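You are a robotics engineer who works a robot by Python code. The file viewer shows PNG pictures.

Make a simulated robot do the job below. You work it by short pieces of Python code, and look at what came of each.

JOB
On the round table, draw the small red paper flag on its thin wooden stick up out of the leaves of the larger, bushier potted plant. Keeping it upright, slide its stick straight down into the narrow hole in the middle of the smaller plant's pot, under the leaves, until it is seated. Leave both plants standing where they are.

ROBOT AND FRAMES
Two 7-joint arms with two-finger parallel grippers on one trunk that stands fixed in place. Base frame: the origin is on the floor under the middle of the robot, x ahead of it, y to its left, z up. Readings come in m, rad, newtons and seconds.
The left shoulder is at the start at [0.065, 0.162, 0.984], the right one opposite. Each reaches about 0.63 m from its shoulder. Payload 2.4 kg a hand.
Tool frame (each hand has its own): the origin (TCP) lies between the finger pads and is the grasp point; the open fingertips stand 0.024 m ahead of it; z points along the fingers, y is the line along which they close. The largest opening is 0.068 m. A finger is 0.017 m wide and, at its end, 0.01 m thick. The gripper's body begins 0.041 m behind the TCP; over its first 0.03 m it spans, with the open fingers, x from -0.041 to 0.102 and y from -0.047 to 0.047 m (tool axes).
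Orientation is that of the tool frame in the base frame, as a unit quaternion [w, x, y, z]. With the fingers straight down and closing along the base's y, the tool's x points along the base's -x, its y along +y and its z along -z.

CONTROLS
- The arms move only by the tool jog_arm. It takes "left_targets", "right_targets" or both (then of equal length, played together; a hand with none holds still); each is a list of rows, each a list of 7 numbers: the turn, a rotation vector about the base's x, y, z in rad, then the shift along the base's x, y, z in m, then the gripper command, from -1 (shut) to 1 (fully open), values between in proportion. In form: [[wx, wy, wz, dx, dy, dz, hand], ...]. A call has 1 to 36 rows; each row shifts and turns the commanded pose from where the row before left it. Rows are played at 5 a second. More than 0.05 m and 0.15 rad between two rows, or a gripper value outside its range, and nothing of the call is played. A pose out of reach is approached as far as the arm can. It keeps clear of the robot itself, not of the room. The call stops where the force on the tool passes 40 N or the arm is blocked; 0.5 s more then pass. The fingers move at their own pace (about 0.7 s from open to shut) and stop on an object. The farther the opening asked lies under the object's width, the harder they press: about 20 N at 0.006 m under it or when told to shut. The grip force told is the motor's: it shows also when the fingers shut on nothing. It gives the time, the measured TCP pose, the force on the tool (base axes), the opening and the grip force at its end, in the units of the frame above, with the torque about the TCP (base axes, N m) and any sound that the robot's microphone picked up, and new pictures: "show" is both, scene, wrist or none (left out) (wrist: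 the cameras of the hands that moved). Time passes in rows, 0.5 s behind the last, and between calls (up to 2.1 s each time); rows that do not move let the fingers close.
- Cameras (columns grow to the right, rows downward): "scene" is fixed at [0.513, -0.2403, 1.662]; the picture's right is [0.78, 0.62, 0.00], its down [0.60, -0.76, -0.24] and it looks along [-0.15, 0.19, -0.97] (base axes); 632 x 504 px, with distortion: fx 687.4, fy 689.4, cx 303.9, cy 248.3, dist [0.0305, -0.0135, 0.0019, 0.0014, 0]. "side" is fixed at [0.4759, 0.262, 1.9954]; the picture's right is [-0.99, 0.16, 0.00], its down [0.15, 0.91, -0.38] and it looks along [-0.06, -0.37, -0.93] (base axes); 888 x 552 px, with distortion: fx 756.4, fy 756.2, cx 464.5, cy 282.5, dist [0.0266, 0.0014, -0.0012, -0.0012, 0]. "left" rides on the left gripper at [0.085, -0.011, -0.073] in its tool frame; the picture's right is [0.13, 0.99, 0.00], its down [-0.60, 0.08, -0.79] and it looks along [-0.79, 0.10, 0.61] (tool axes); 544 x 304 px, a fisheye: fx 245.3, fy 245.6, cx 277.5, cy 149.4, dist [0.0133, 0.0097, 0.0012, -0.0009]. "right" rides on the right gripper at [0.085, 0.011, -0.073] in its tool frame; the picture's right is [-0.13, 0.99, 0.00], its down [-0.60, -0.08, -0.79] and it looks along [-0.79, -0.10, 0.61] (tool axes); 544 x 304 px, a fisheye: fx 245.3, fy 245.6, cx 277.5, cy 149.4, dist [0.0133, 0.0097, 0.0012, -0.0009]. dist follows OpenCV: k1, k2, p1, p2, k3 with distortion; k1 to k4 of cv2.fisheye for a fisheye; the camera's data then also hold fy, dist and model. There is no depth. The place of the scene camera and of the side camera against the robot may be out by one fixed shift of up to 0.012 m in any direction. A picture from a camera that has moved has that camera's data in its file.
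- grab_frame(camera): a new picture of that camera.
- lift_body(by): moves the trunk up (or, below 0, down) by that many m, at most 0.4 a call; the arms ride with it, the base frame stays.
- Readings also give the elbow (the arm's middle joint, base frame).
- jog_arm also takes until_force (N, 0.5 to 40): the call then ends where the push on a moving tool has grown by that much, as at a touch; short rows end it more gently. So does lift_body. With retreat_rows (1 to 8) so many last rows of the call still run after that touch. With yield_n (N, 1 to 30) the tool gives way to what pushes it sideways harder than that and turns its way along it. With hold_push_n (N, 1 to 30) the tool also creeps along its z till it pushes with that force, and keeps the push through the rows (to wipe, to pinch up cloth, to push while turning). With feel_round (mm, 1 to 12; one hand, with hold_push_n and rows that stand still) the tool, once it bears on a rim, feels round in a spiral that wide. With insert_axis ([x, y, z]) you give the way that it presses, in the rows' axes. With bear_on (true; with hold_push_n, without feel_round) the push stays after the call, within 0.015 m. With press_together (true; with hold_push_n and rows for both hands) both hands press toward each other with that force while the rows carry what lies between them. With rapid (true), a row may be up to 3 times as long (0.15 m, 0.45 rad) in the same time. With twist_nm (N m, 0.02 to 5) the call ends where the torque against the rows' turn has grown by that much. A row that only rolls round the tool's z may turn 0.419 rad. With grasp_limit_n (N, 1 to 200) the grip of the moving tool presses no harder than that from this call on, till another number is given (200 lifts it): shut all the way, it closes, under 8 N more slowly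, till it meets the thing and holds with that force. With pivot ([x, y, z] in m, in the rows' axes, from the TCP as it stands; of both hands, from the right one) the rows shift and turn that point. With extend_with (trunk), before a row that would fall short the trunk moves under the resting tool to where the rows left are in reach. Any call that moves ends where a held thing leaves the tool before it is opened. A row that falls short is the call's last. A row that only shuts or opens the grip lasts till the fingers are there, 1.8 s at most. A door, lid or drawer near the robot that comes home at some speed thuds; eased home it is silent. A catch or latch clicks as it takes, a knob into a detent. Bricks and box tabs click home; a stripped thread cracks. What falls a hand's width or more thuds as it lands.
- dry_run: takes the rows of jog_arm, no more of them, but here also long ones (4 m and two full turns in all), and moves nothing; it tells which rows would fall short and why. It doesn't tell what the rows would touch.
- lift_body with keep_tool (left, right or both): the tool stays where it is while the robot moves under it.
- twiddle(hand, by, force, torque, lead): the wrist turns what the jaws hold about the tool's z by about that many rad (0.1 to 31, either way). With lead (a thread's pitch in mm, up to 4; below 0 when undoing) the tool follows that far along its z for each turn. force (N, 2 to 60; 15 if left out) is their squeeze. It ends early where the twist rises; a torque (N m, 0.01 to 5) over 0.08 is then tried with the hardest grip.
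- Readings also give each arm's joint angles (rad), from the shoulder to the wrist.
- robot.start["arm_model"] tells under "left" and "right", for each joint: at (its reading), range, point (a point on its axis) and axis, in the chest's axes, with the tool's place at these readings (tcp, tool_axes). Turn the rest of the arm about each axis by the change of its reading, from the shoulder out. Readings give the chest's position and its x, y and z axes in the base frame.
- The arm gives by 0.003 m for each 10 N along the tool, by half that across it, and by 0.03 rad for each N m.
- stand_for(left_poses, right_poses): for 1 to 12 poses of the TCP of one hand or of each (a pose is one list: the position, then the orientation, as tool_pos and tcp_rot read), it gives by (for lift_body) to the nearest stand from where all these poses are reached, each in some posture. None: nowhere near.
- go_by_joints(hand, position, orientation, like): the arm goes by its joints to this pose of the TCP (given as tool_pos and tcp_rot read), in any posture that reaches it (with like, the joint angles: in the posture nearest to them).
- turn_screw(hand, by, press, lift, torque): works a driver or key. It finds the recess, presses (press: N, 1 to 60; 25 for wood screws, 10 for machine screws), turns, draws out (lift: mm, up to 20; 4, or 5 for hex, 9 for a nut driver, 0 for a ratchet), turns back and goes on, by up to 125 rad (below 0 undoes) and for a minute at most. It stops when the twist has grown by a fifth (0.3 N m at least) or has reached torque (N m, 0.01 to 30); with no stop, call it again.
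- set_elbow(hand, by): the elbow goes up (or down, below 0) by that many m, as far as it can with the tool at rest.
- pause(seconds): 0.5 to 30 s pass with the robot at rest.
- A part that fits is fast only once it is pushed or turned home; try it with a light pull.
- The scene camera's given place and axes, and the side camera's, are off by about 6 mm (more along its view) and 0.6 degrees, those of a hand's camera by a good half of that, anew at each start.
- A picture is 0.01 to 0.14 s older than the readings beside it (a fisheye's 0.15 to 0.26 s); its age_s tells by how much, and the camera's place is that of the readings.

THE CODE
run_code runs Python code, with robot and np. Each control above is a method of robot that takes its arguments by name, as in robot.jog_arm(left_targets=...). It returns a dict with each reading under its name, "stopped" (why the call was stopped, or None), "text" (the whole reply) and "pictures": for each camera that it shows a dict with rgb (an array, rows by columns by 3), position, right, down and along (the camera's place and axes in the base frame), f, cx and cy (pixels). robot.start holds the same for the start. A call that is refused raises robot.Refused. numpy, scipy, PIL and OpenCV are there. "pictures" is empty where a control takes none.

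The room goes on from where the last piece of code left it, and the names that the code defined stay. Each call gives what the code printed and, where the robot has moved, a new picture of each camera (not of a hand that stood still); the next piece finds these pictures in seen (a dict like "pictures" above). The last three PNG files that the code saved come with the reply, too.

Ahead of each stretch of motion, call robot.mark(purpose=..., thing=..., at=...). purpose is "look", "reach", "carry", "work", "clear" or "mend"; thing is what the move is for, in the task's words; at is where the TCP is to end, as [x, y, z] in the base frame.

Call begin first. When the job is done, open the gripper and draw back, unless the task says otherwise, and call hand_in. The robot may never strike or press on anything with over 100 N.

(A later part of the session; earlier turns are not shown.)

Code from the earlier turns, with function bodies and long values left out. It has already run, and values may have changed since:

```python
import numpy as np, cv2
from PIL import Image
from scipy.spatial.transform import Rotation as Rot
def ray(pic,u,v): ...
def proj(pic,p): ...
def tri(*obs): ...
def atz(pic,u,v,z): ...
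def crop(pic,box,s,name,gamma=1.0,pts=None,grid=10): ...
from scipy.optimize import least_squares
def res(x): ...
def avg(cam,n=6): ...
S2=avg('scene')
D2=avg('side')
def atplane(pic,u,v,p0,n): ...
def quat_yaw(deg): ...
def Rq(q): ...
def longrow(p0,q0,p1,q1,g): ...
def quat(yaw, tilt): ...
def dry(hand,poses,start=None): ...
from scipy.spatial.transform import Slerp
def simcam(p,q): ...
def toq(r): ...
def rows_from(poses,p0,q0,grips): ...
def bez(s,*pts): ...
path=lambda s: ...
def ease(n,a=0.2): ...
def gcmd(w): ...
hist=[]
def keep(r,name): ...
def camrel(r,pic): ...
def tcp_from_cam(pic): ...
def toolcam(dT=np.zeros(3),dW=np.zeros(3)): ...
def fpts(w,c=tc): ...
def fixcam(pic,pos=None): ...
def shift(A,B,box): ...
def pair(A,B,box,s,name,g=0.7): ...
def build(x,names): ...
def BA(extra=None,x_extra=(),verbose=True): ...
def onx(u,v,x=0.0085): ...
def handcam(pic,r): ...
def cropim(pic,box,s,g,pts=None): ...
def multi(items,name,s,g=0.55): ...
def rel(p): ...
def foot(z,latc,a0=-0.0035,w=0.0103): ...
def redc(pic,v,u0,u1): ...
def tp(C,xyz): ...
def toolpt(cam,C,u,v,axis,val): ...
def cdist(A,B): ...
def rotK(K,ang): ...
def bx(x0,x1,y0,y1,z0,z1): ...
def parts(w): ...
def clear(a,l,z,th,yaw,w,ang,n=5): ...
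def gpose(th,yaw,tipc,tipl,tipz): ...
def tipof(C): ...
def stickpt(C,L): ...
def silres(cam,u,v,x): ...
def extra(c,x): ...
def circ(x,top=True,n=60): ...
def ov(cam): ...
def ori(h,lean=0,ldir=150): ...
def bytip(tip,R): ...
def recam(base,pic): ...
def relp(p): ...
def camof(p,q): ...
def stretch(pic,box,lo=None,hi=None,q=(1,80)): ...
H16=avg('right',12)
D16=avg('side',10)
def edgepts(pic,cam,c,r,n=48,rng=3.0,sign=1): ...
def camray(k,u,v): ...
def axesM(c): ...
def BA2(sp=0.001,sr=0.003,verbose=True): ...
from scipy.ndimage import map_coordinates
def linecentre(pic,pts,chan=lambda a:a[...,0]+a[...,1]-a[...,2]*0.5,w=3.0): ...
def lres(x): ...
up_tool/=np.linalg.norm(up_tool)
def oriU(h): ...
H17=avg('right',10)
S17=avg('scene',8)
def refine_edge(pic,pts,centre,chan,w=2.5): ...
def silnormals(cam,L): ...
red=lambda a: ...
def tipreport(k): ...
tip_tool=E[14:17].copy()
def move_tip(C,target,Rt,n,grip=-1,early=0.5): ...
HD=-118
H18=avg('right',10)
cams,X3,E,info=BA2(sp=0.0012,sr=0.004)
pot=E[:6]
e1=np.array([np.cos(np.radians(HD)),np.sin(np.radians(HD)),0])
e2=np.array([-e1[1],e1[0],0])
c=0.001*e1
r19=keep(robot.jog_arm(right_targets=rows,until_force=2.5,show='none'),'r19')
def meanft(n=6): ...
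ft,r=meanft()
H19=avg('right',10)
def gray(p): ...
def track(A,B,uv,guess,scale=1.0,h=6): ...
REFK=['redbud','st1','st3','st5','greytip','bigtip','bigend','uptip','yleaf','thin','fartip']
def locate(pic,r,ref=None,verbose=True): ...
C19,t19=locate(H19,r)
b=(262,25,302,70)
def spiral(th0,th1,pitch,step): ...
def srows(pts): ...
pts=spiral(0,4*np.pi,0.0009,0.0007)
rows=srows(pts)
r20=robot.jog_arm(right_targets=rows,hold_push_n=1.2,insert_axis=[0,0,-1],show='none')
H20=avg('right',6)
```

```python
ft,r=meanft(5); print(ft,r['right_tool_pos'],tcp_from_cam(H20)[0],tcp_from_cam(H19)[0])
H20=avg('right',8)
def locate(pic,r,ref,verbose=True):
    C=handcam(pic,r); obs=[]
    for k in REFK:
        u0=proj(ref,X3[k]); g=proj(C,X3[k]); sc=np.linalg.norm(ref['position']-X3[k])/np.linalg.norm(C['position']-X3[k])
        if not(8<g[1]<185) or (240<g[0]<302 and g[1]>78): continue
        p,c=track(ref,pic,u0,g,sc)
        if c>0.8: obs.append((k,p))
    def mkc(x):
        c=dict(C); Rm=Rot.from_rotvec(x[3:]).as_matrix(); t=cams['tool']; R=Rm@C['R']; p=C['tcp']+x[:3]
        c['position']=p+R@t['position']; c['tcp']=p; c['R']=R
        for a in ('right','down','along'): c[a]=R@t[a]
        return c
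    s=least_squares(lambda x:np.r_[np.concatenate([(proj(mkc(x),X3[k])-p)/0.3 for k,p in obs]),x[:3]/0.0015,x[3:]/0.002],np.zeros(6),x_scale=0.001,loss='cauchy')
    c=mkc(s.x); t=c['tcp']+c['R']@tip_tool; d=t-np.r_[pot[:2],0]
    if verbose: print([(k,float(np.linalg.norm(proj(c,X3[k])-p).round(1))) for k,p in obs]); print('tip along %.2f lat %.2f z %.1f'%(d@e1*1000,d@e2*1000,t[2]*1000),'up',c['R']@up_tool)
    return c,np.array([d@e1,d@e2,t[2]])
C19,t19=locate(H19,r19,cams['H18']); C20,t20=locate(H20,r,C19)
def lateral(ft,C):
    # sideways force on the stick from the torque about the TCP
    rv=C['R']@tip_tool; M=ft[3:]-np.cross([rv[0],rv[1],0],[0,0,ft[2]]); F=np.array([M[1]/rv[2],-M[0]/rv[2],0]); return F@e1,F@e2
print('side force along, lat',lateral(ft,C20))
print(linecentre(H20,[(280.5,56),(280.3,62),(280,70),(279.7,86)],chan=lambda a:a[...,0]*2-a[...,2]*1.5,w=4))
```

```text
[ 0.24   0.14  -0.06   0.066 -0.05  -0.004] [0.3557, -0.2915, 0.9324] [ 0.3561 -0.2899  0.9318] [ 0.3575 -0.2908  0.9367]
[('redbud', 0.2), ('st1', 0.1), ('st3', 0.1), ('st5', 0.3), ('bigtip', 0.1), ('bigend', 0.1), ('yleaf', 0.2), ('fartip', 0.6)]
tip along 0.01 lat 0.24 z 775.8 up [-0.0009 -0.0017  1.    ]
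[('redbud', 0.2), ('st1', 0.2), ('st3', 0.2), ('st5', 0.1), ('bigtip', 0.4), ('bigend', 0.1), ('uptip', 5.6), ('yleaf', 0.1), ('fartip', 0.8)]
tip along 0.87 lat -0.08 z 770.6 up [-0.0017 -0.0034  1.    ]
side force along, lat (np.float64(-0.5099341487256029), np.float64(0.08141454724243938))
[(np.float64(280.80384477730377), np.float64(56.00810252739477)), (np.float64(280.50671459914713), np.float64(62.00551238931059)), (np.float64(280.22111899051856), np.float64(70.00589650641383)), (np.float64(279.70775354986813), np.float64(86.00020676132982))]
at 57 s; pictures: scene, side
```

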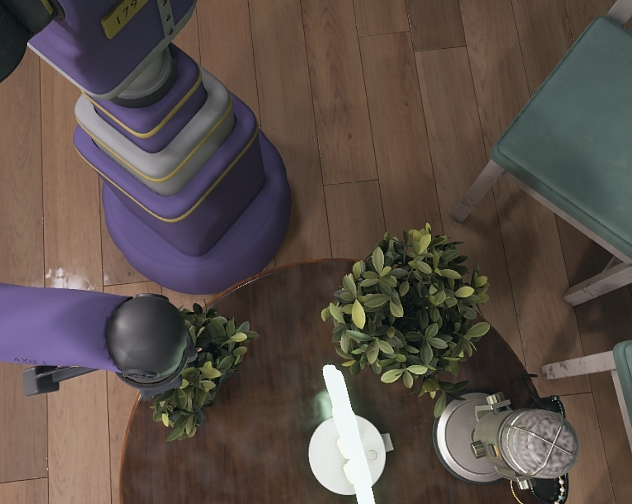

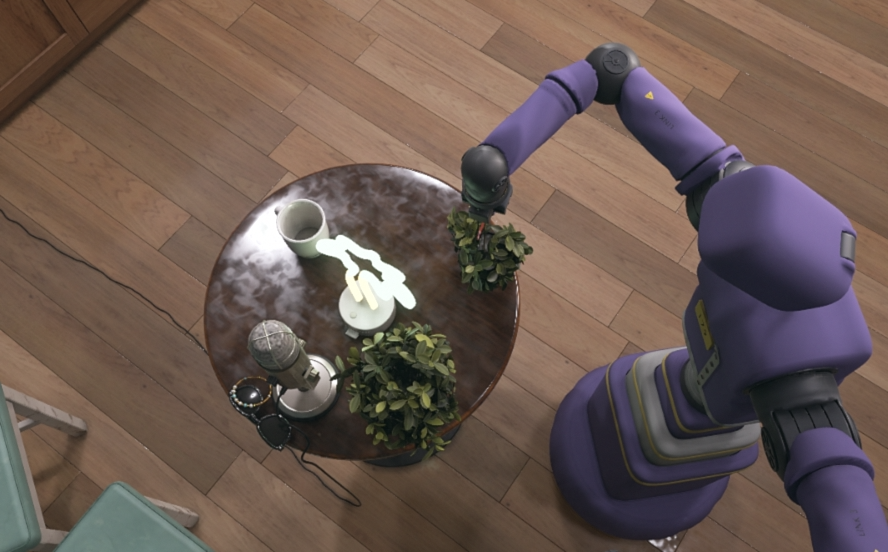

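```python
def al(p): q=p-np.r_[pot[:2],0]; return (round(float(q@e1*1000),1),round(float(q@e2*1000),1),round(float(p[2]),3))
multi([(H20,(215,45,345,150))],'a.png',10,0.55)
multi([(H16,(255,0,320,60)),(H17,(245,25,310,95))],'b.png',12,0.55)
C=cams['H18']
for z in (0.873,0.865): print('grey',z,[al(atz(C,u,v,z)) for u,v in [(289,73.3),(291.5,68),(296,63.5),(301,59.5),(297,54),(299,50),(305,47)]])
for z in (0.895,0.885): print('yg',z,[al(atz(C,u,v,z)) for u,v in [(255.5,76),(257.3,80),(257.3,86),(255.5,92)]])
print('stem-leaf',[al(atz(C,u,v,z)) for u,v in [(266,47.5),(258,60)] for z in (0.87,0.85)])
print('H16 grey',[al(atz(cams['H16'],u,v,0.87)) for u,v in [(294,13),(296.5,9.5),(299,7),(303,5.5)]])
print('H16 yg',[al(atz(cams['H16'],u,v,0.89)) for u,v in [(276.5,5),(277.2,8),(276.5,11.5),(274,15.5)]])
for z in (0.0,): 
    for nm,pt in (('near corner',[-0.0085,0,0.024]),('far corner',[0.0085,0,0.024])):
        print(nm,al(C20['tcp']+C20['R']@np.array(pt)+[0,0,0.729-t20[2]]))
```

```text
grey 0.873 [(7.6, -8.2, 0.873), (11.7, -10.5, 0.873), (14.9, -14.1, 0.873), (17.6, -18.0, 0.873), (22.1, -15.6, 0.873), (25.0, -17.3, 0.873), (26.8, -21.7, 0.873)]
grey 0.865 [(4.2, -8.0, 0.865), (8.5, -10.4, 0.865), (11.8, -14.2, 0.865), (14.7, -18.2, 0.865), (19.4, -15.7, 0.865), (22.4, -17.5, 0.865), (24.3, -22.1, 0.865)]
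yg 0.895 [(17.9, 12.9, 0.895), (14.9, 12.2, 0.895), (10.5, 13.0, 0.895), (6.2, 15.0, 0.895)]
yg 0.885 [(13.7, 14.7, 0.885), (10.5, 14.0, 0.885), (5.8, 14.8, 0.885), (1.2, 16.9, 0.885)]
stem-leaf [(28.8, 5.9, 0.87), (22.8, 8.1, 0.85), (20.0, 13.2, 0.87), (13.0, 16.3, 0.85)]
H16 grey [(8.0, -8.4, 0.87), (12.8, -11.7, 0.87), (16.2, -15.0, 0.87), (18.3, -20.2, 0.87)]
H16 yg [(18.4, 13.4, 0.89), (14.6, 12.6, 0.89), (10.1, 13.6, 0.89), (5.0, 16.7, 0.89)]
near corner (10.4, -0.3, 0.866)
far corner (27.1, -0.4, 0.869)
at 57 s; pictures: a.png, b.png
```

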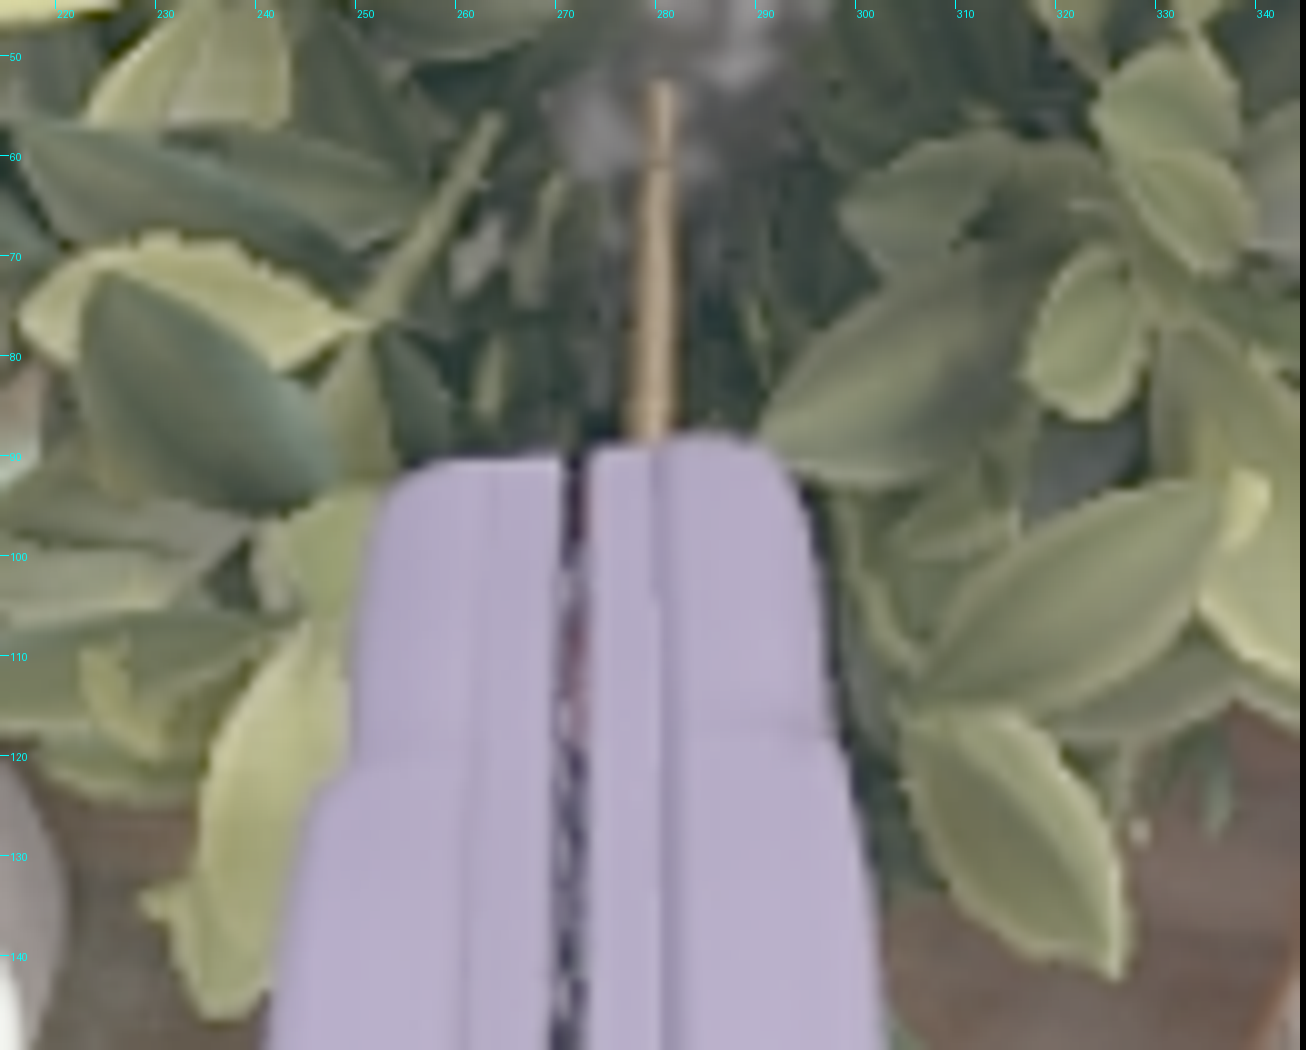

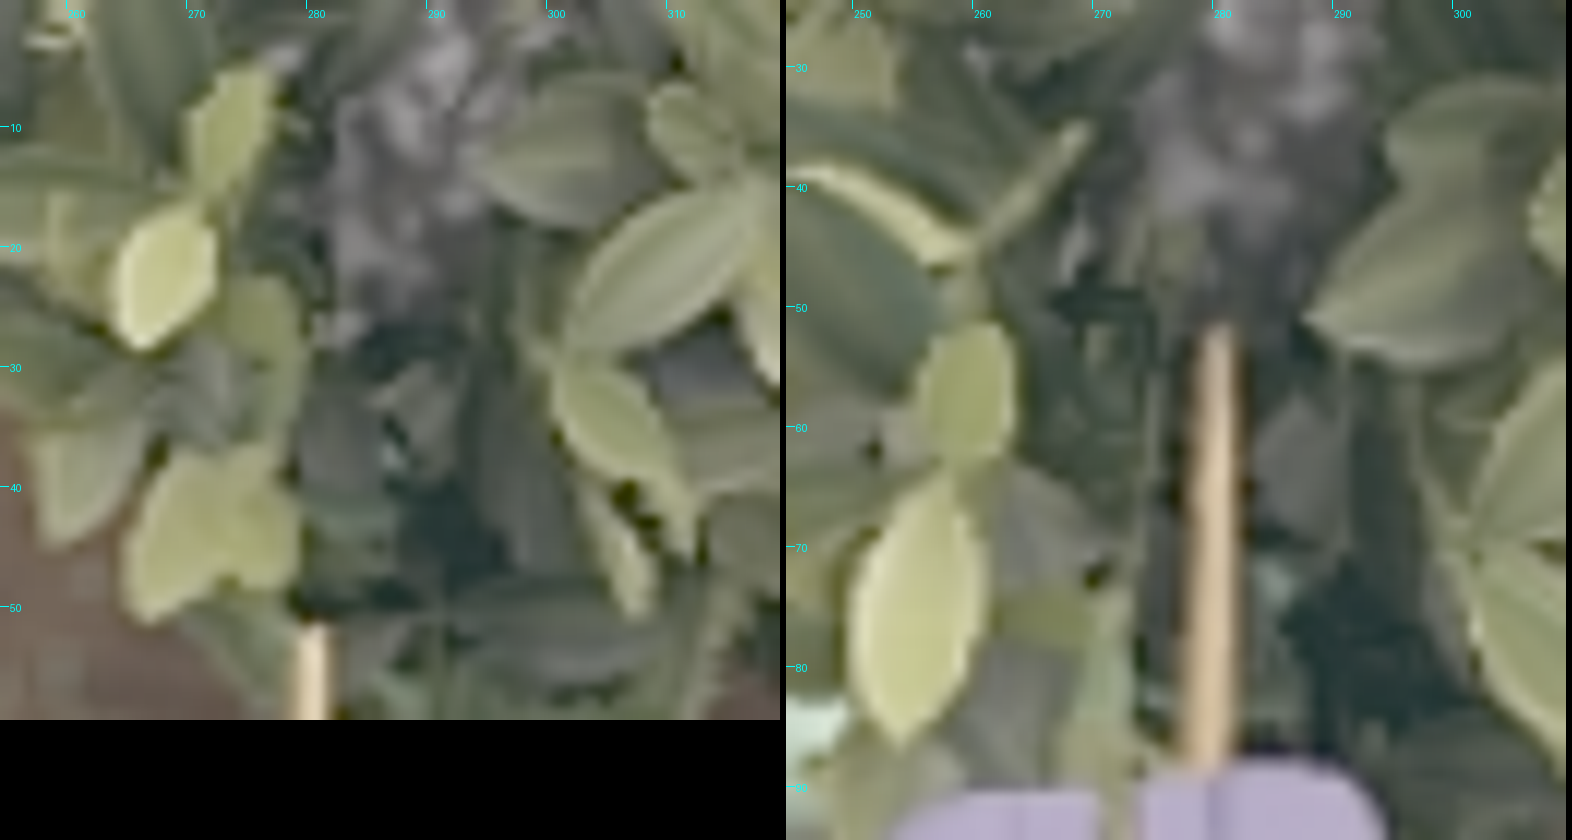

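```python
hole=np.r_[pot[:2],0.752]+0.0001*e1-0.0003*e2
upv=np.array([0,0,1.])+0.007*e1+0.005*e2; upv/=np.linalg.norm(upv)
Rt=Rot.from_rotvec(np.cross([0,0,1],upv))*oriU(HD-2)
pc,Rc=C20['tcp'],Rot.from_matrix(C20['R']); t0=pc+Rc.apply(tip_tool)-0.0008*e1*0; sl=Slerp([0,1],Rot.concatenate([Rc,Rt]))
# the arm is sprung about 0.7 mm by the side force, so the commanded tip lies that much farther along
pc_cmd=pc+0.0006*e1; t0=t0+0.0006*e1
zs=np.arange(t0[2]-0.002,0.7195,-0.002); poses=[]
for i,z in enumerate(zs):
    a=min(1,(i+1)/3); b=min(1,(i+1)/8); on=hole+upv*(z-hole[2])/upv[2]
    poses.append(bytip([*(t0[:2]*(1-a)+on[:2]*a),z],sl(b)))
rows=rows_from(poses,pc_cmd,toq(Rc),[-1]*len(poses)); print(len(rows),np.array(rows)[:4]*1000)
robot.mark(purpose='work',thing='red paper flag',at=[float(x) for x in bytip([*hole[:2],0.729],Rt)[0]])
r21=robot.jog_arm(right_targets=rows,until_force=3.5,show='none'); hist.append(('r21',r21))
print('\n'.join(l for l in r21['text'].split('\n') if not l.startswith('left')))
H21=avg('right',6); C21=handcam(H21,r21); print(al(C21['tcp']+C21['R']@tip_tool))
multi([(H21,(200,10,360,200))],'a.png',6,0.55)
```

```text
25 [[    0.6449     0.3759    -3.2925     0.1792     0.3071    -2.005
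  -1000.    ]
 [    0.6449     0.3759    -3.2925     0.1774     0.3184    -2.0051
  -1000.    ]
 [    0.6449     0.3759    -3.2925     0.1757     0.3297    -2.0051
  -1000.    ]
 [    0.6449     0.3759    -3.2925     0.0199    -0.0666    -2.0052
  -1000.    ]]
time_s: 61.0
right_tool_pos: [0.356, -0.2919, 0.8982]
right_tcp_rot: [-0.085, -0.5, 0.861, -0.046]
right_force: [0.3, 0.3, 1.3]
right_moment: [-0.04, -0.03, 0.01]
right_grip_width: 0.0
right_grip_force: 20.1
right_joint angles: [1.995, 1.086, -2.094, 1.733, 1.597, -1.482, -0.442]
right_elbow: [0.175, -0.3621, 1.1204]
right joints allow a turn about the tool's z of: [3.316, -2.443]
trunk travel left (down, up): [-0.305, 0.545]
chest position: [0.0311, 0.0008, 1.0921]
chest axes: [[0.9933, 0.0, -0.1155], [0.0, 1.0, -0.0001], [0.1155, 0.0001, 0.9933]]
stopped in row 19 (right hand): the force on the tool changed by as much as was asked; the commanded pose now lies on the row's line, as far along as the tool got
(-0.1, -0.3, 0.737)
at 61 s; pictures: scene, right, side, a.png
```

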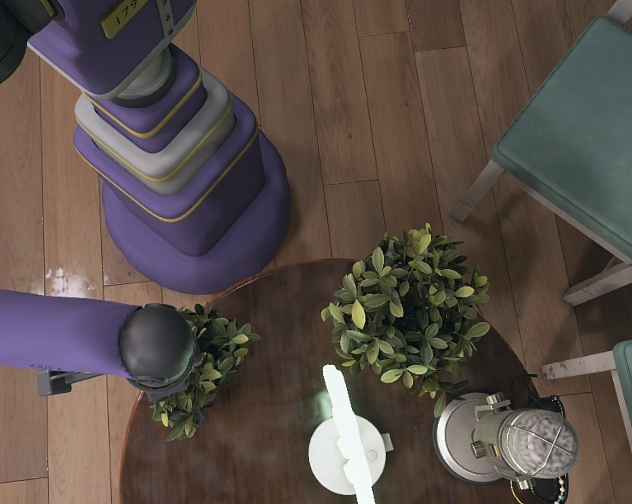

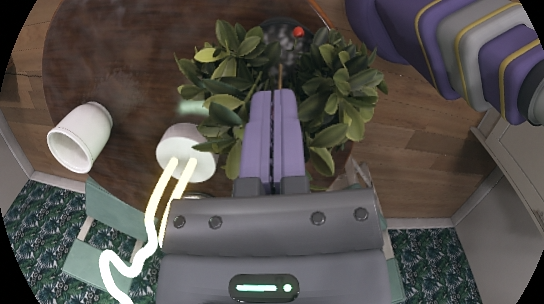

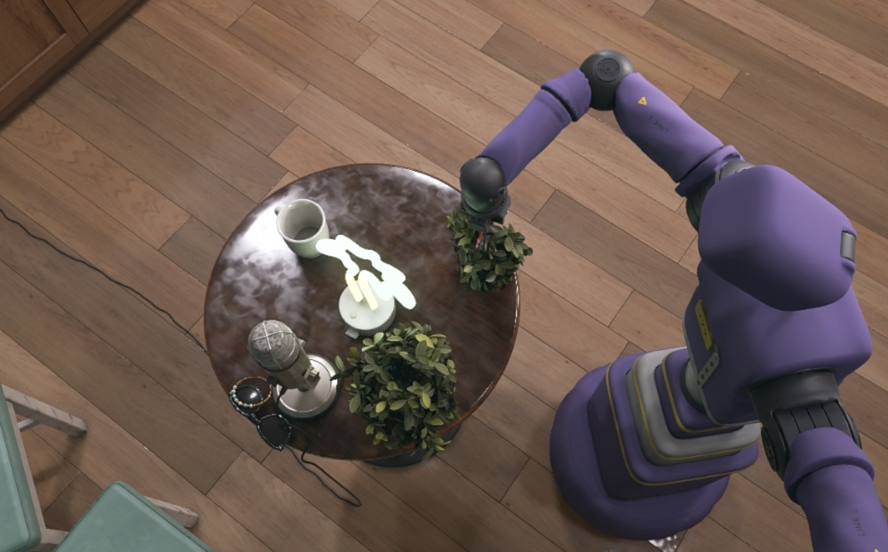

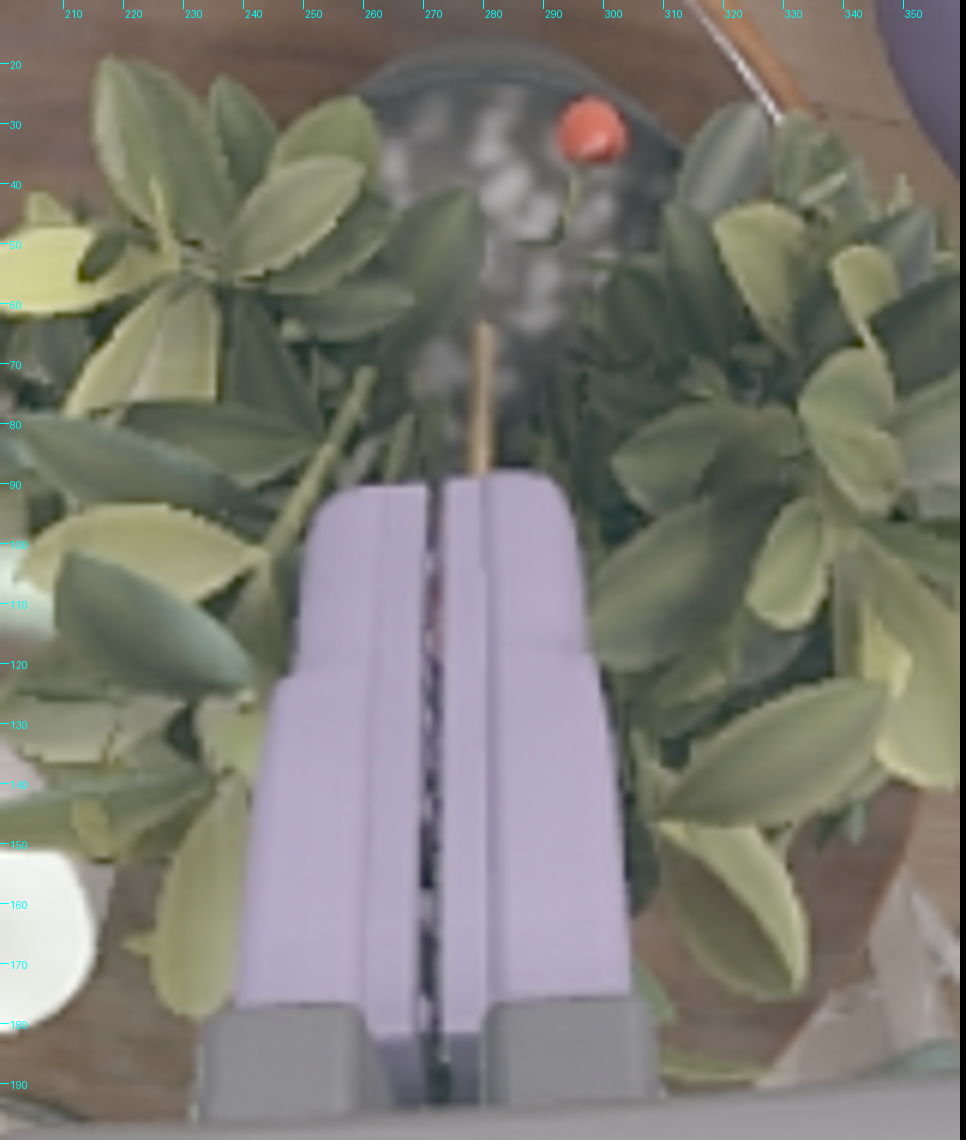

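```python
import inspect
S22=avg('scene',8); D22=avg('side',8); H22=avg('right',6)
print(shift(S2,S22,(150,310,250,400)))
ft,r22=meanft(4); print(ft.round(3), r22['right_tool_pos'])
C22=handcam(H22,r22)
print('tip',al(C22['tcp']+C22['R']@tip_tool),'tcp',al(C22['tcp']))
Image.fromarray((255*(H22['rgb']/255)**0.7).astype(np.uint8)).resize((1088,608),Image.BICUBIC).save('h22.png')
multi([(S2,(130,280,290,440)),(S22,(130,280,290,440))],'s22.png',4)
print(proj(cams['D'],np.r_[pot[:2],0.85]))
```

```text
(array([0.75, 1.38], dtype=float32), 0.486)
[-0.225  0.65   0.925 -0.055 -0.005  0.008] [0.3561, -0.2919, 0.8982]
tip (-0.1, -0.2, 0.737) tcp (14.1, 0.2, 0.898)
[483.98   234.4327]
at 63 s; pictures: scene, side, h22.png, s22.png
```

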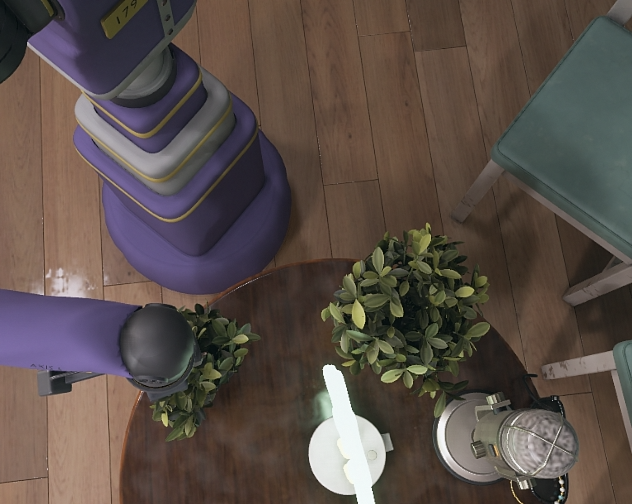

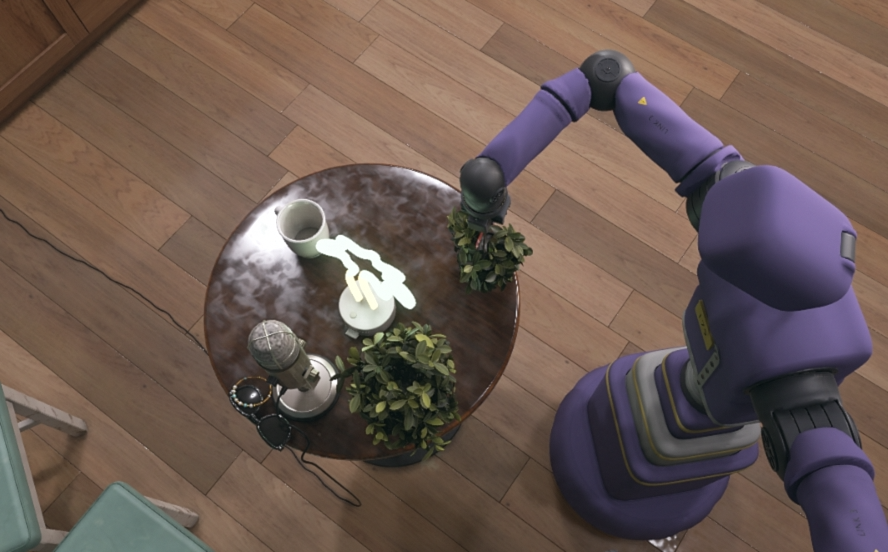

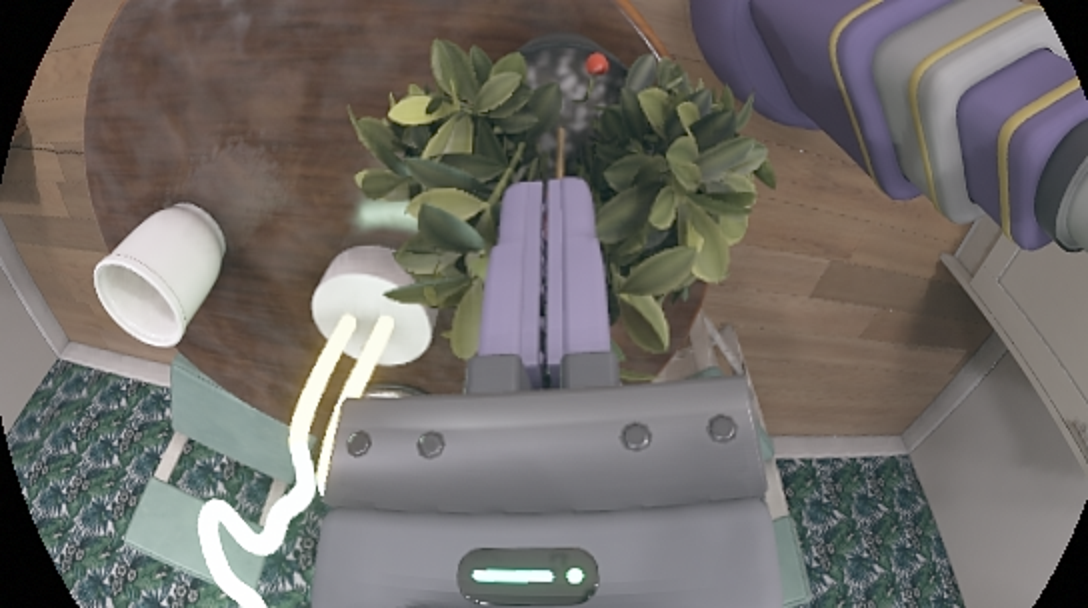

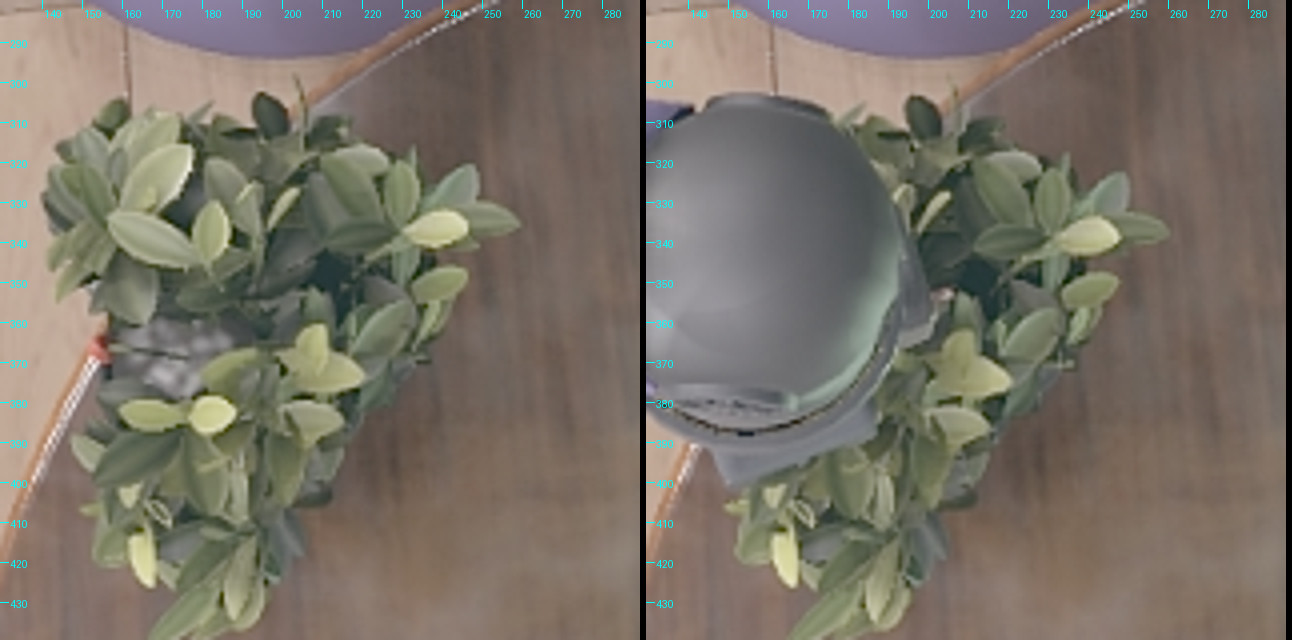

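```python
for box in [(205,305,262,350),(205,345,250,385),(150,402,215,442),(185,375,225,410),(300,250,400,290),(310,420,330,490)]:
    print(box,shift(S2,S17,box),shift(S2,S22,box),shift(S17,S22,box))
for box in [(490,230,535,295),(455,250,490,295),(445,205,470,260)]:
    print(box,shift(D2,D16,box),shift(D2,D22,box),shift(D16,D22,box))
multi([(D2,(440,190,540,300)),(D22,(440,190,540,300))],'d22.png',6)
crop(H22,(200,10,360,150),7,'h22c.png',0.6)
print(e1,e2, (ft[:3]@e1,ft[:3]@e2,ft[2]),(ft[3:]@e1,ft[3:]@e2,ft[5]))
```

```text
(205, 305, 262, 350) (array([-0.02, -0.01], dtype=float32), 0.983) (array([1.3 , 1.66], dtype=float32), 0.915) (array([1.28, 1.66], dtype=float32), 0.927)
(205, 345, 250, 385) (array([-0.04,  0.01], dtype=float32), 0.989) (array([0.53, 1.41], dtype=float32), 0.916) (array([0.57, 1.37], dtype=float32), 0.917)
(150, 402, 215, 442) (array([-0.01,  0.01], dtype=float32), 0.994) (array([-0.73,  0.07], dtype=float32), 0.944) (array([-0.72,  0.08], dtype=float32), 0.943)
(185, 375, 225, 410) (array([-0.06,  0.02], dtype=float32), 0.982) (array([-0.14,  1.35], dtype=float32), 0.781) (array([-0.08,  1.34], dtype=float32), 0.8)
(300, 250, 400, 290) (array([-2.41,  1.5 ], dtype=float32), 0.847) (array([-2.41,  1.49], dtype=float32), 0.844) (array([-0.01, -0.  ], dtype=float32), 0.999)
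(310, 420, 330, 490) (array([ 0.02, -0.02], dtype=float32), 1.0) (array([-0.02, -0.04], dtype=float32), 1.0) (array([-0.02, -0.01], dtype=float32), 1.0)
(490, 230, 535, 295) (array([-0.01,  0.01], dtype=float32), 0.996) (array([-0.62,  0.57], dtype=float32), 0.951) (array([-0.61,  0.58], dtype=float32), 0.946)
(455, 250, 490, 295) (array([-0.01, -0.05], dtype=float32), 0.978) (array([-1.45, -0.25], dtype=float32), 0.928) (array([-1.46, -0.16], dtype=float32), 0.945)
(445, 205, 470, 260) (array([ 0.01, -0.07], dtype=float32), 0.924) (array([-0.51, -0.42], dtype=float32), 0.753) (array([-0.49, -0.35], dtype=float32), 0.639)
[-0.4695 -0.8829  0.    ] [ 0.8829 -0.4695  0.    ] (np.float64(-0.468284833731477), np.float64(-0.5038197242040875), np.float64(0.925)) (np.float64(0.03023567391751864), np.float64(-0.04621475979331153), np.float64(0.0075))
at 63 s; pictures: d22.png, h22c.png
```

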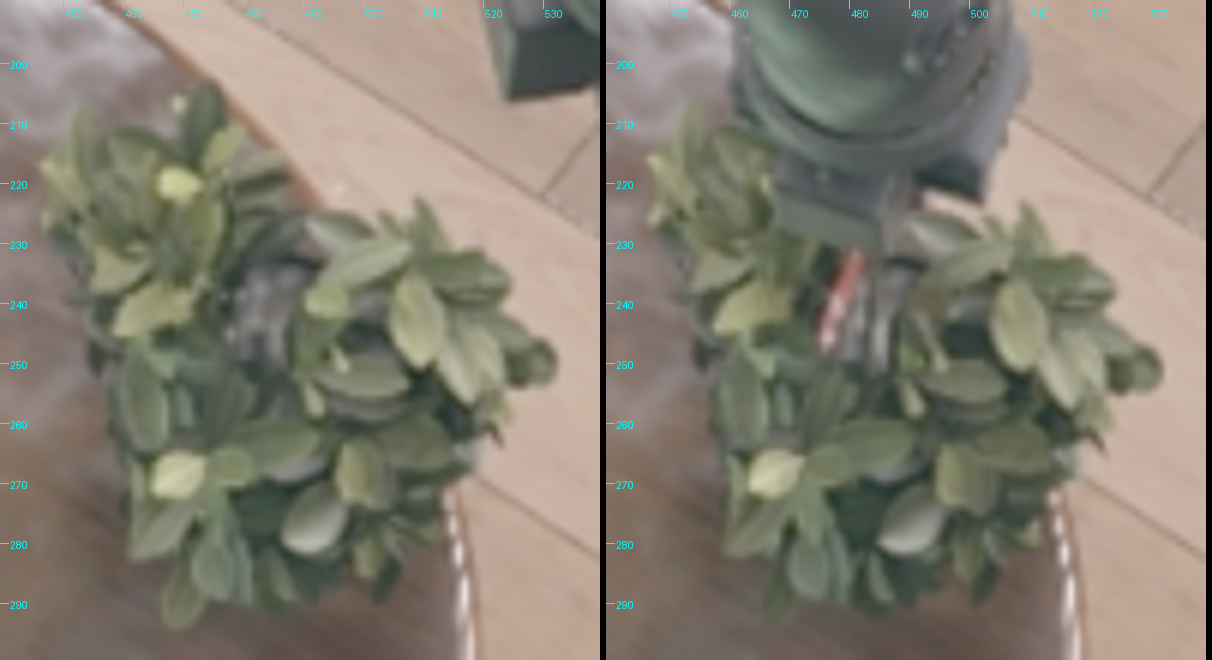

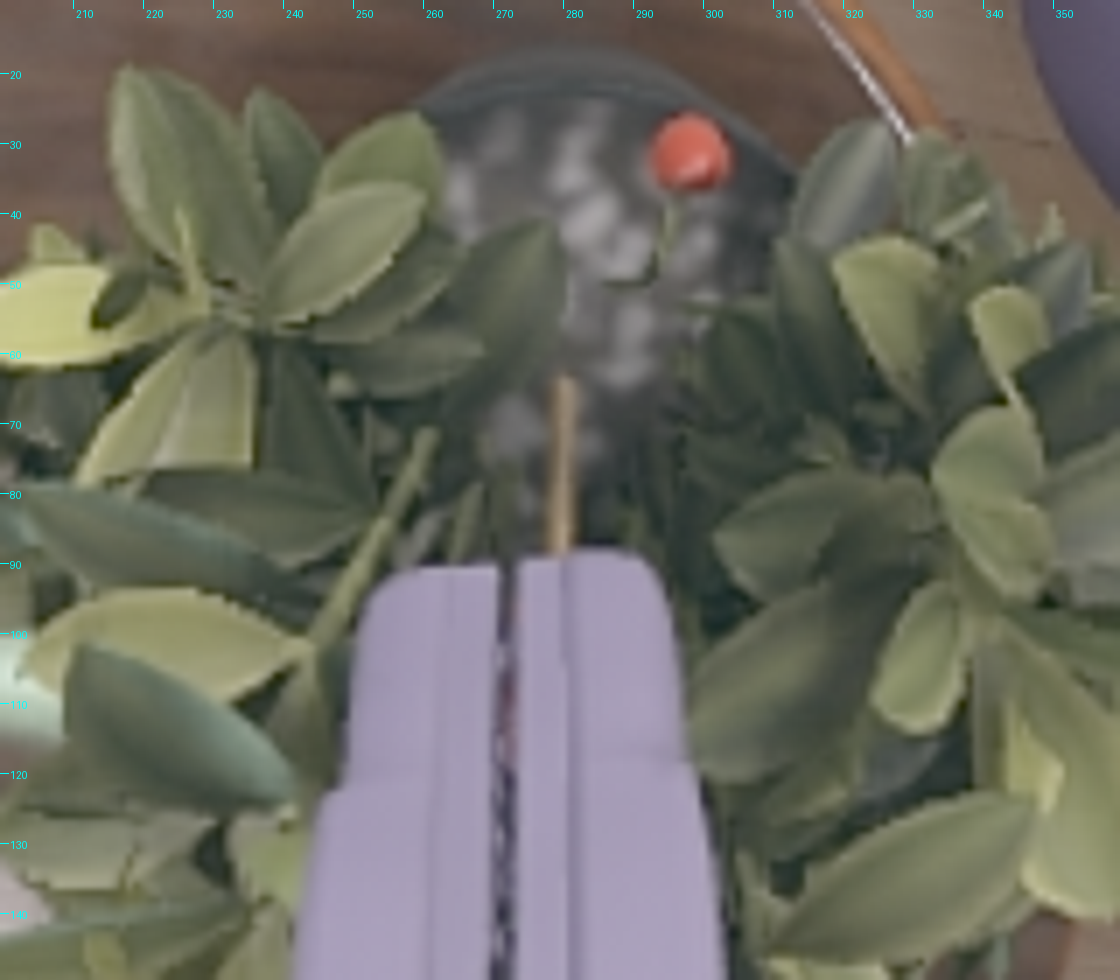

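```python
print(len(rows)); A=np.array(rows); print(np.round(A[:,3:6]*1000,2)); print(np.round(np.cumsum(A[:,5])*1000,1))
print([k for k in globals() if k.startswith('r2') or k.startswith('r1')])
print(r20['right_tool_pos'] if 'r20' in globals() else None)
print({k:al(v) for k,v in X3.items()}); print(REFK)
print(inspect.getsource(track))
print(al(np.r_[pot[:2],0.7]), pot, hole, tip_tool, up_tool)
```

```text
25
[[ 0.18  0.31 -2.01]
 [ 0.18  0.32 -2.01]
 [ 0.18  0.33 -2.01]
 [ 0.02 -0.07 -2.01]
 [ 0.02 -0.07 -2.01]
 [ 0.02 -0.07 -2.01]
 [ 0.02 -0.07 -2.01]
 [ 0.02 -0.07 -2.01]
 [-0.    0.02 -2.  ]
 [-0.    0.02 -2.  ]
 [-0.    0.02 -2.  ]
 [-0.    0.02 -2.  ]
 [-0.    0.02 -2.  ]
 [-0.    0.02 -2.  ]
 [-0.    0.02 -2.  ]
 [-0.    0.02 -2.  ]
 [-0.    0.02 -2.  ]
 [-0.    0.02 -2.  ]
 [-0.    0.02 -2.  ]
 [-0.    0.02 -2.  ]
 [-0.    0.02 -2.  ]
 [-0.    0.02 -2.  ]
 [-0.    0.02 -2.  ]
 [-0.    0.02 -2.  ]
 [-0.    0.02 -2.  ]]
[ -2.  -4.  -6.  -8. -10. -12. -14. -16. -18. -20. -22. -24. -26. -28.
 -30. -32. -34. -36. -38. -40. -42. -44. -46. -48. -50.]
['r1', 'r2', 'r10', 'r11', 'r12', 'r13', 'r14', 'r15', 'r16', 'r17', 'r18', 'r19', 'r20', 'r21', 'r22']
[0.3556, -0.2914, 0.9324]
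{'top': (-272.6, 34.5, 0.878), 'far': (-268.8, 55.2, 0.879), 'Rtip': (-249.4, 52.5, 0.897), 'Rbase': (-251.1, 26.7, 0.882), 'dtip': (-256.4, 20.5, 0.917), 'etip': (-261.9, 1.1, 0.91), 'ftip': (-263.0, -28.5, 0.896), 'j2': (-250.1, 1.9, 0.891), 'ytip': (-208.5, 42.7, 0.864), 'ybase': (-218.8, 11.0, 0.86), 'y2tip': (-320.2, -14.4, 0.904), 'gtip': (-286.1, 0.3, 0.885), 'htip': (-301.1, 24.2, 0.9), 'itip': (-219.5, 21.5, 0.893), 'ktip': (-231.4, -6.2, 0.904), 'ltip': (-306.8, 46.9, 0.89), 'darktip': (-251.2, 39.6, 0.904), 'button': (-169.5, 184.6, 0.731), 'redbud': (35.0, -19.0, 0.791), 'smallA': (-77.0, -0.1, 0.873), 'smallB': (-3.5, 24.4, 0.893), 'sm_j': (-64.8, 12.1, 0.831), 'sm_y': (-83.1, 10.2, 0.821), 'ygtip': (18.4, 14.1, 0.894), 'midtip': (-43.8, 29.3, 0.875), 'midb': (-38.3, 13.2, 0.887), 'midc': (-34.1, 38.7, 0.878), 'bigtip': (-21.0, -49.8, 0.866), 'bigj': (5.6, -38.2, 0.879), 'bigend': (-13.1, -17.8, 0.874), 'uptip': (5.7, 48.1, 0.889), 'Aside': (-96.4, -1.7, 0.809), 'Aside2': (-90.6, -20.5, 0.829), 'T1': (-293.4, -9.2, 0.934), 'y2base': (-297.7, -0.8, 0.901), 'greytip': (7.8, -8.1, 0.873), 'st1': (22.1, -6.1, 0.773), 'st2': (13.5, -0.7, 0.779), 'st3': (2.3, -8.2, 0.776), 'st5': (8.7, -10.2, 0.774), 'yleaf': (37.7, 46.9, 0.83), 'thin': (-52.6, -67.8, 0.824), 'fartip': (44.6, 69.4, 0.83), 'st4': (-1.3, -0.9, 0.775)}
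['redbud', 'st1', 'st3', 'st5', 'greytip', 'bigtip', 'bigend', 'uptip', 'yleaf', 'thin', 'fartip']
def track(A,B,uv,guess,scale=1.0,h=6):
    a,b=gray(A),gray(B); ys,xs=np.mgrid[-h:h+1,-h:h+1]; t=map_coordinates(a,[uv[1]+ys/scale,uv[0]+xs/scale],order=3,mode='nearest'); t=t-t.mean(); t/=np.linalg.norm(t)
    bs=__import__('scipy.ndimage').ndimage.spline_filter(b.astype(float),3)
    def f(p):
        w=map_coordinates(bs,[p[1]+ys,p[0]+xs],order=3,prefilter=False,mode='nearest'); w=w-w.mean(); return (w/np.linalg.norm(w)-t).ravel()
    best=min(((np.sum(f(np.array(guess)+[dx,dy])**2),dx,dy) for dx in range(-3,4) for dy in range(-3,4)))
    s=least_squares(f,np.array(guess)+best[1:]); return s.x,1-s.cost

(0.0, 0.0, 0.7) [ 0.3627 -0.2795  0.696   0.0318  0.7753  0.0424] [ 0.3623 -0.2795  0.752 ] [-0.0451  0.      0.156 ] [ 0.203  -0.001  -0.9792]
at 63 s; pictures: none, as the robot has not moved
```

```python
keys=[k for k,v in X3.items() if np.linalg.norm(v[:2]-pot[:2])<0.12 and v[2]>0.78]
obs=[]
for cn,A,B in (('S',S17,S22),('D',D16,D22)):
    for k in keys:
        u=proj(cams[cn],X3[k]); p,c=track(A,B,u,u,1.0,5)
        print(cn,k,al(X3[k]),u.round(0),(p-u).round(2),round(c,3))
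        if c>0.88: obs.append((cn,k,p))
c0=np.r_[pot[:2],0.696]
def mv(x,P): return c0+x[:3]+Rot.from_rotvec(x[3:]).apply(P-c0)
s=least_squares(lambda x:np.r_[np.concatenate([(proj(cams[cn],mv(x,X3[k]))-p)/0.15 for cn,k,p in obs]),x[:3]/0.003,x[3:]/0.05],np.zeros(6),x_scale=0.001,loss='cauchy')
x=s.x; cov=np.linalg.inv(s.jac.T@s.jac)
print('shift mm',x[:3]*1000,'rot deg',np.degrees(x[3:]),'sd',np.sqrt(np.diag(cov))*[1000,1000,1000,57,57,57])
print('rot about e1,e2',np.degrees(x[3:]@e1),np.degrees(x[3:]@e2))
for z in (0.696,0.775,0.88): print(z,al(mv(x,np.r_[pot[:2],z])))
xs=x.copy()
```

```text
S redbud (35.0, -19.0, 0.791) [155. 367.] [-3.32 -3.55] 0.659
S smallA (-77.0, -0.1, 0.873) [239. 337.] [1.23 1.95] 0.966
S smallB (-3.5, 24.4, 0.893) [182. 383.] [-0.85  3.4 ] 0.697
S sm_j (-64.8, 12.1, 0.831) [237. 355.] [0.62 1.66] 0.938
S sm_y (-83.1, 10.2, 0.821) [251. 348.] [0.84 1.64] 0.927
S ygtip (18.4, 14.1, 0.894) [159. 382.] [-7.81  1.04] 0.432
S midtip (-43.8, 29.3, 0.875) [221. 373.] [0.   1.33] 0.979
S midb (-38.3, 13.2, 0.887) [209. 361.] [0.44 1.42] 0.953
S midc (-34.1, 38.7, 0.878) [215. 385.] [-0.06  1.4 ] 0.973
S bigtip (-21.0, -49.8, 0.866) [177. 317.] [2.55 5.82] 0.209
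S bigj (5.6, -38.2, 0.879) [157. 334.] [ 1.12 11.67] 0.138
S bigend (-13.1, -17.8, 0.874) [180. 345.] [-0.3   2.61] 0.705
S uptip (5.7, 48.1, 0.889) [183. 408.] [-0.57  0.64] 0.917
S Aside (-96.4, -1.7, 0.809) [258. 335.] [1.01 2.27] 0.9
S Aside2 (-90.6, -20.5, 0.829) [246. 320.] [1.17 1.93] 0.983
S greytip (7.8, -8.1, 0.873) [165. 361.] [3.61 9.29] 0.563
S yleaf (37.7, 46.9, 0.83) [165. 419.] [-0.84 -0.15] 0.991
S thin (-52.6, -67.8, 0.824) [203. 298.] [ 1.97 -0.14] 0.936
S fartip (44.6, 69.4, 0.83) [166. 440.] [-1.13 -0.12] 0.943
D redbud (35.0, -19.0, 0.791) [500. 235.] [-0.13  0.18] 0.804
D smallA (-77.0, -0.1, 0.873) [469. 269.] [-1.68 -0.29] 0.985
D smallB (-3.5, 24.4, 0.893) [470. 220.] [-1.95 -0.71] 0.559
D sm_j (-64.8, 12.1, 0.831) [465. 271.] [-1.46 -0.34] 0.985
D sm_y (-83.1, 10.2, 0.821) [462. 283.] [-1.6  -0.46] 0.975
D ygtip (18.4, 14.1, 0.894) [480. 210.] [-11.45  -3.25] 0.616
D midtip (-43.8, 29.3, 0.875) [459. 245.] [-0.54 -0.63] 0.982
D midb (-38.3, 13.2, 0.887) [469. 242.] [-0.98 -0.26] 0.892
D midc (-34.1, 38.7, 0.878) [455. 238.] [-0.5  -0.61] 0.906
D bigtip (-21.0, -49.8, 0.866) [509. 250.] [-0.93  0.69] 0.98
D bigj (5.6, -38.2, 0.879) [508. 231.] [-0.31  0.62] 0.898
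D bigend (-13.1, -17.8, 0.874) [492. 238.] [ 0.3  -0.01] 0.54
D uptip (5.7, 48.1, 0.889) [458. 212.] [0.59 0.87] 0.699
D Aside (-96.4, -1.7, 0.809) [466. 294.] [0.42 0.46] 0.236
D Aside2 (-90.6, -20.5, 0.829) [478. 290.] [-1.57 -0.15] 0.942
D greytip (7.8, -8.1, 0.873) [491. 226.] [0.67 1.53] 0.794
D yleaf (37.7, 46.9, 0.83) [465. 213.] [0.44 0.46] 0.503
D thin (-52.6, -67.8, 0.824) [512. 280.] [-0.03  0.06] 0.972
D fartip (44.6, 69.4, 0.83) [454. 206.] [-0.39  0.89] 0.871
shift mm [ 0.2569  0.0614 -0.0326] rot deg [ 0.0093  0.1081 -1.4359] sd [0.3902 0.3492 0.3695 0.1282 0.1376 0.074 ]
rot about e1,e2 -0.09984064535984948 -0.04251300943103332
0.696 (-0.2, 0.2, 0.696)
0.775 (-0.2, 0.3, 0.775)
0.88 (-0.3, 0.5, 0.88)
at 63 s; pictures: none, as the robot has not moved
```

```python
robot.mark(purpose="clear",thing="red paper flag",at=[0.356,-0.292,0.898])
g=gcmd(0.004)
r23=robot.jog_arm(right_targets=[[0,0,0,0,0,0,g]],show="none")
print(r23['text'])
S23=avg('scene',8); D23=avg('side',8); H23=avg('right',6)
multi([(D22,(460,215,505,265)),(D23,(460,215,505,265))],'d23.png',12)
multi([(H22,(240,40,320,190)),(H23,(240,40,320,190))],'h23.png',7)
multi([(S22,(180,335,225,380)),(S23,(180,335,225,380))],'s23.png',12)
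```

```text
time_s: 63.9
left_tool_pos: [0.3178, 0.2929, 1.0473]
left_tcp_rot: [-0.001, 0.0, 1.0, -0.001]
left_force: [-0.3, 0.9, 0.7]
left_mean force: [0.1, -0.01, -0.25]
left_moment: [0.0, 0.01, 0.01]
left_grip_width: 0.0679
left_grip_force: 0.2
left_joint angles: [-0.112, 2.121, 0.354, 1.841, 2.11, -1.511, 0.417]
left_elbow: [0.1021, 0.3594, 1.2124]
right_tool_pos: [0.3564, -0.2918, 0.8987]
right_tcp_rot: [-0.086, -0.5, 0.861, -0.046]
right_force: [1.4, -0.5, 3.1]
right_mean force: [-0.03, -0.2, 1.85]
right_moment: [-0.04, -0.07, 0.02]
right_grip_width: 0.0043
right_grip_force: 0.1
right_joint angles: [1.997, 1.082, -2.094, 1.731, 1.597, -1.484, -0.442]
right_elbow: [0.175, -0.3621, 1.1204]
right joints allow a turn about the tool's z of: [3.316, -2.443]
trunk travel left (down, up): [-0.305, 0.545]
chest position: [0.0312, 0.0007, 1.0921]
chest axes: [[0.9933, 0.0, -0.1156], [0.0, 1.0, 0.0], [0.1156, 0.0, 0.9933]]
at 64 s; pictures: scene, right, side, d23.png, h23.png, s23.png
```

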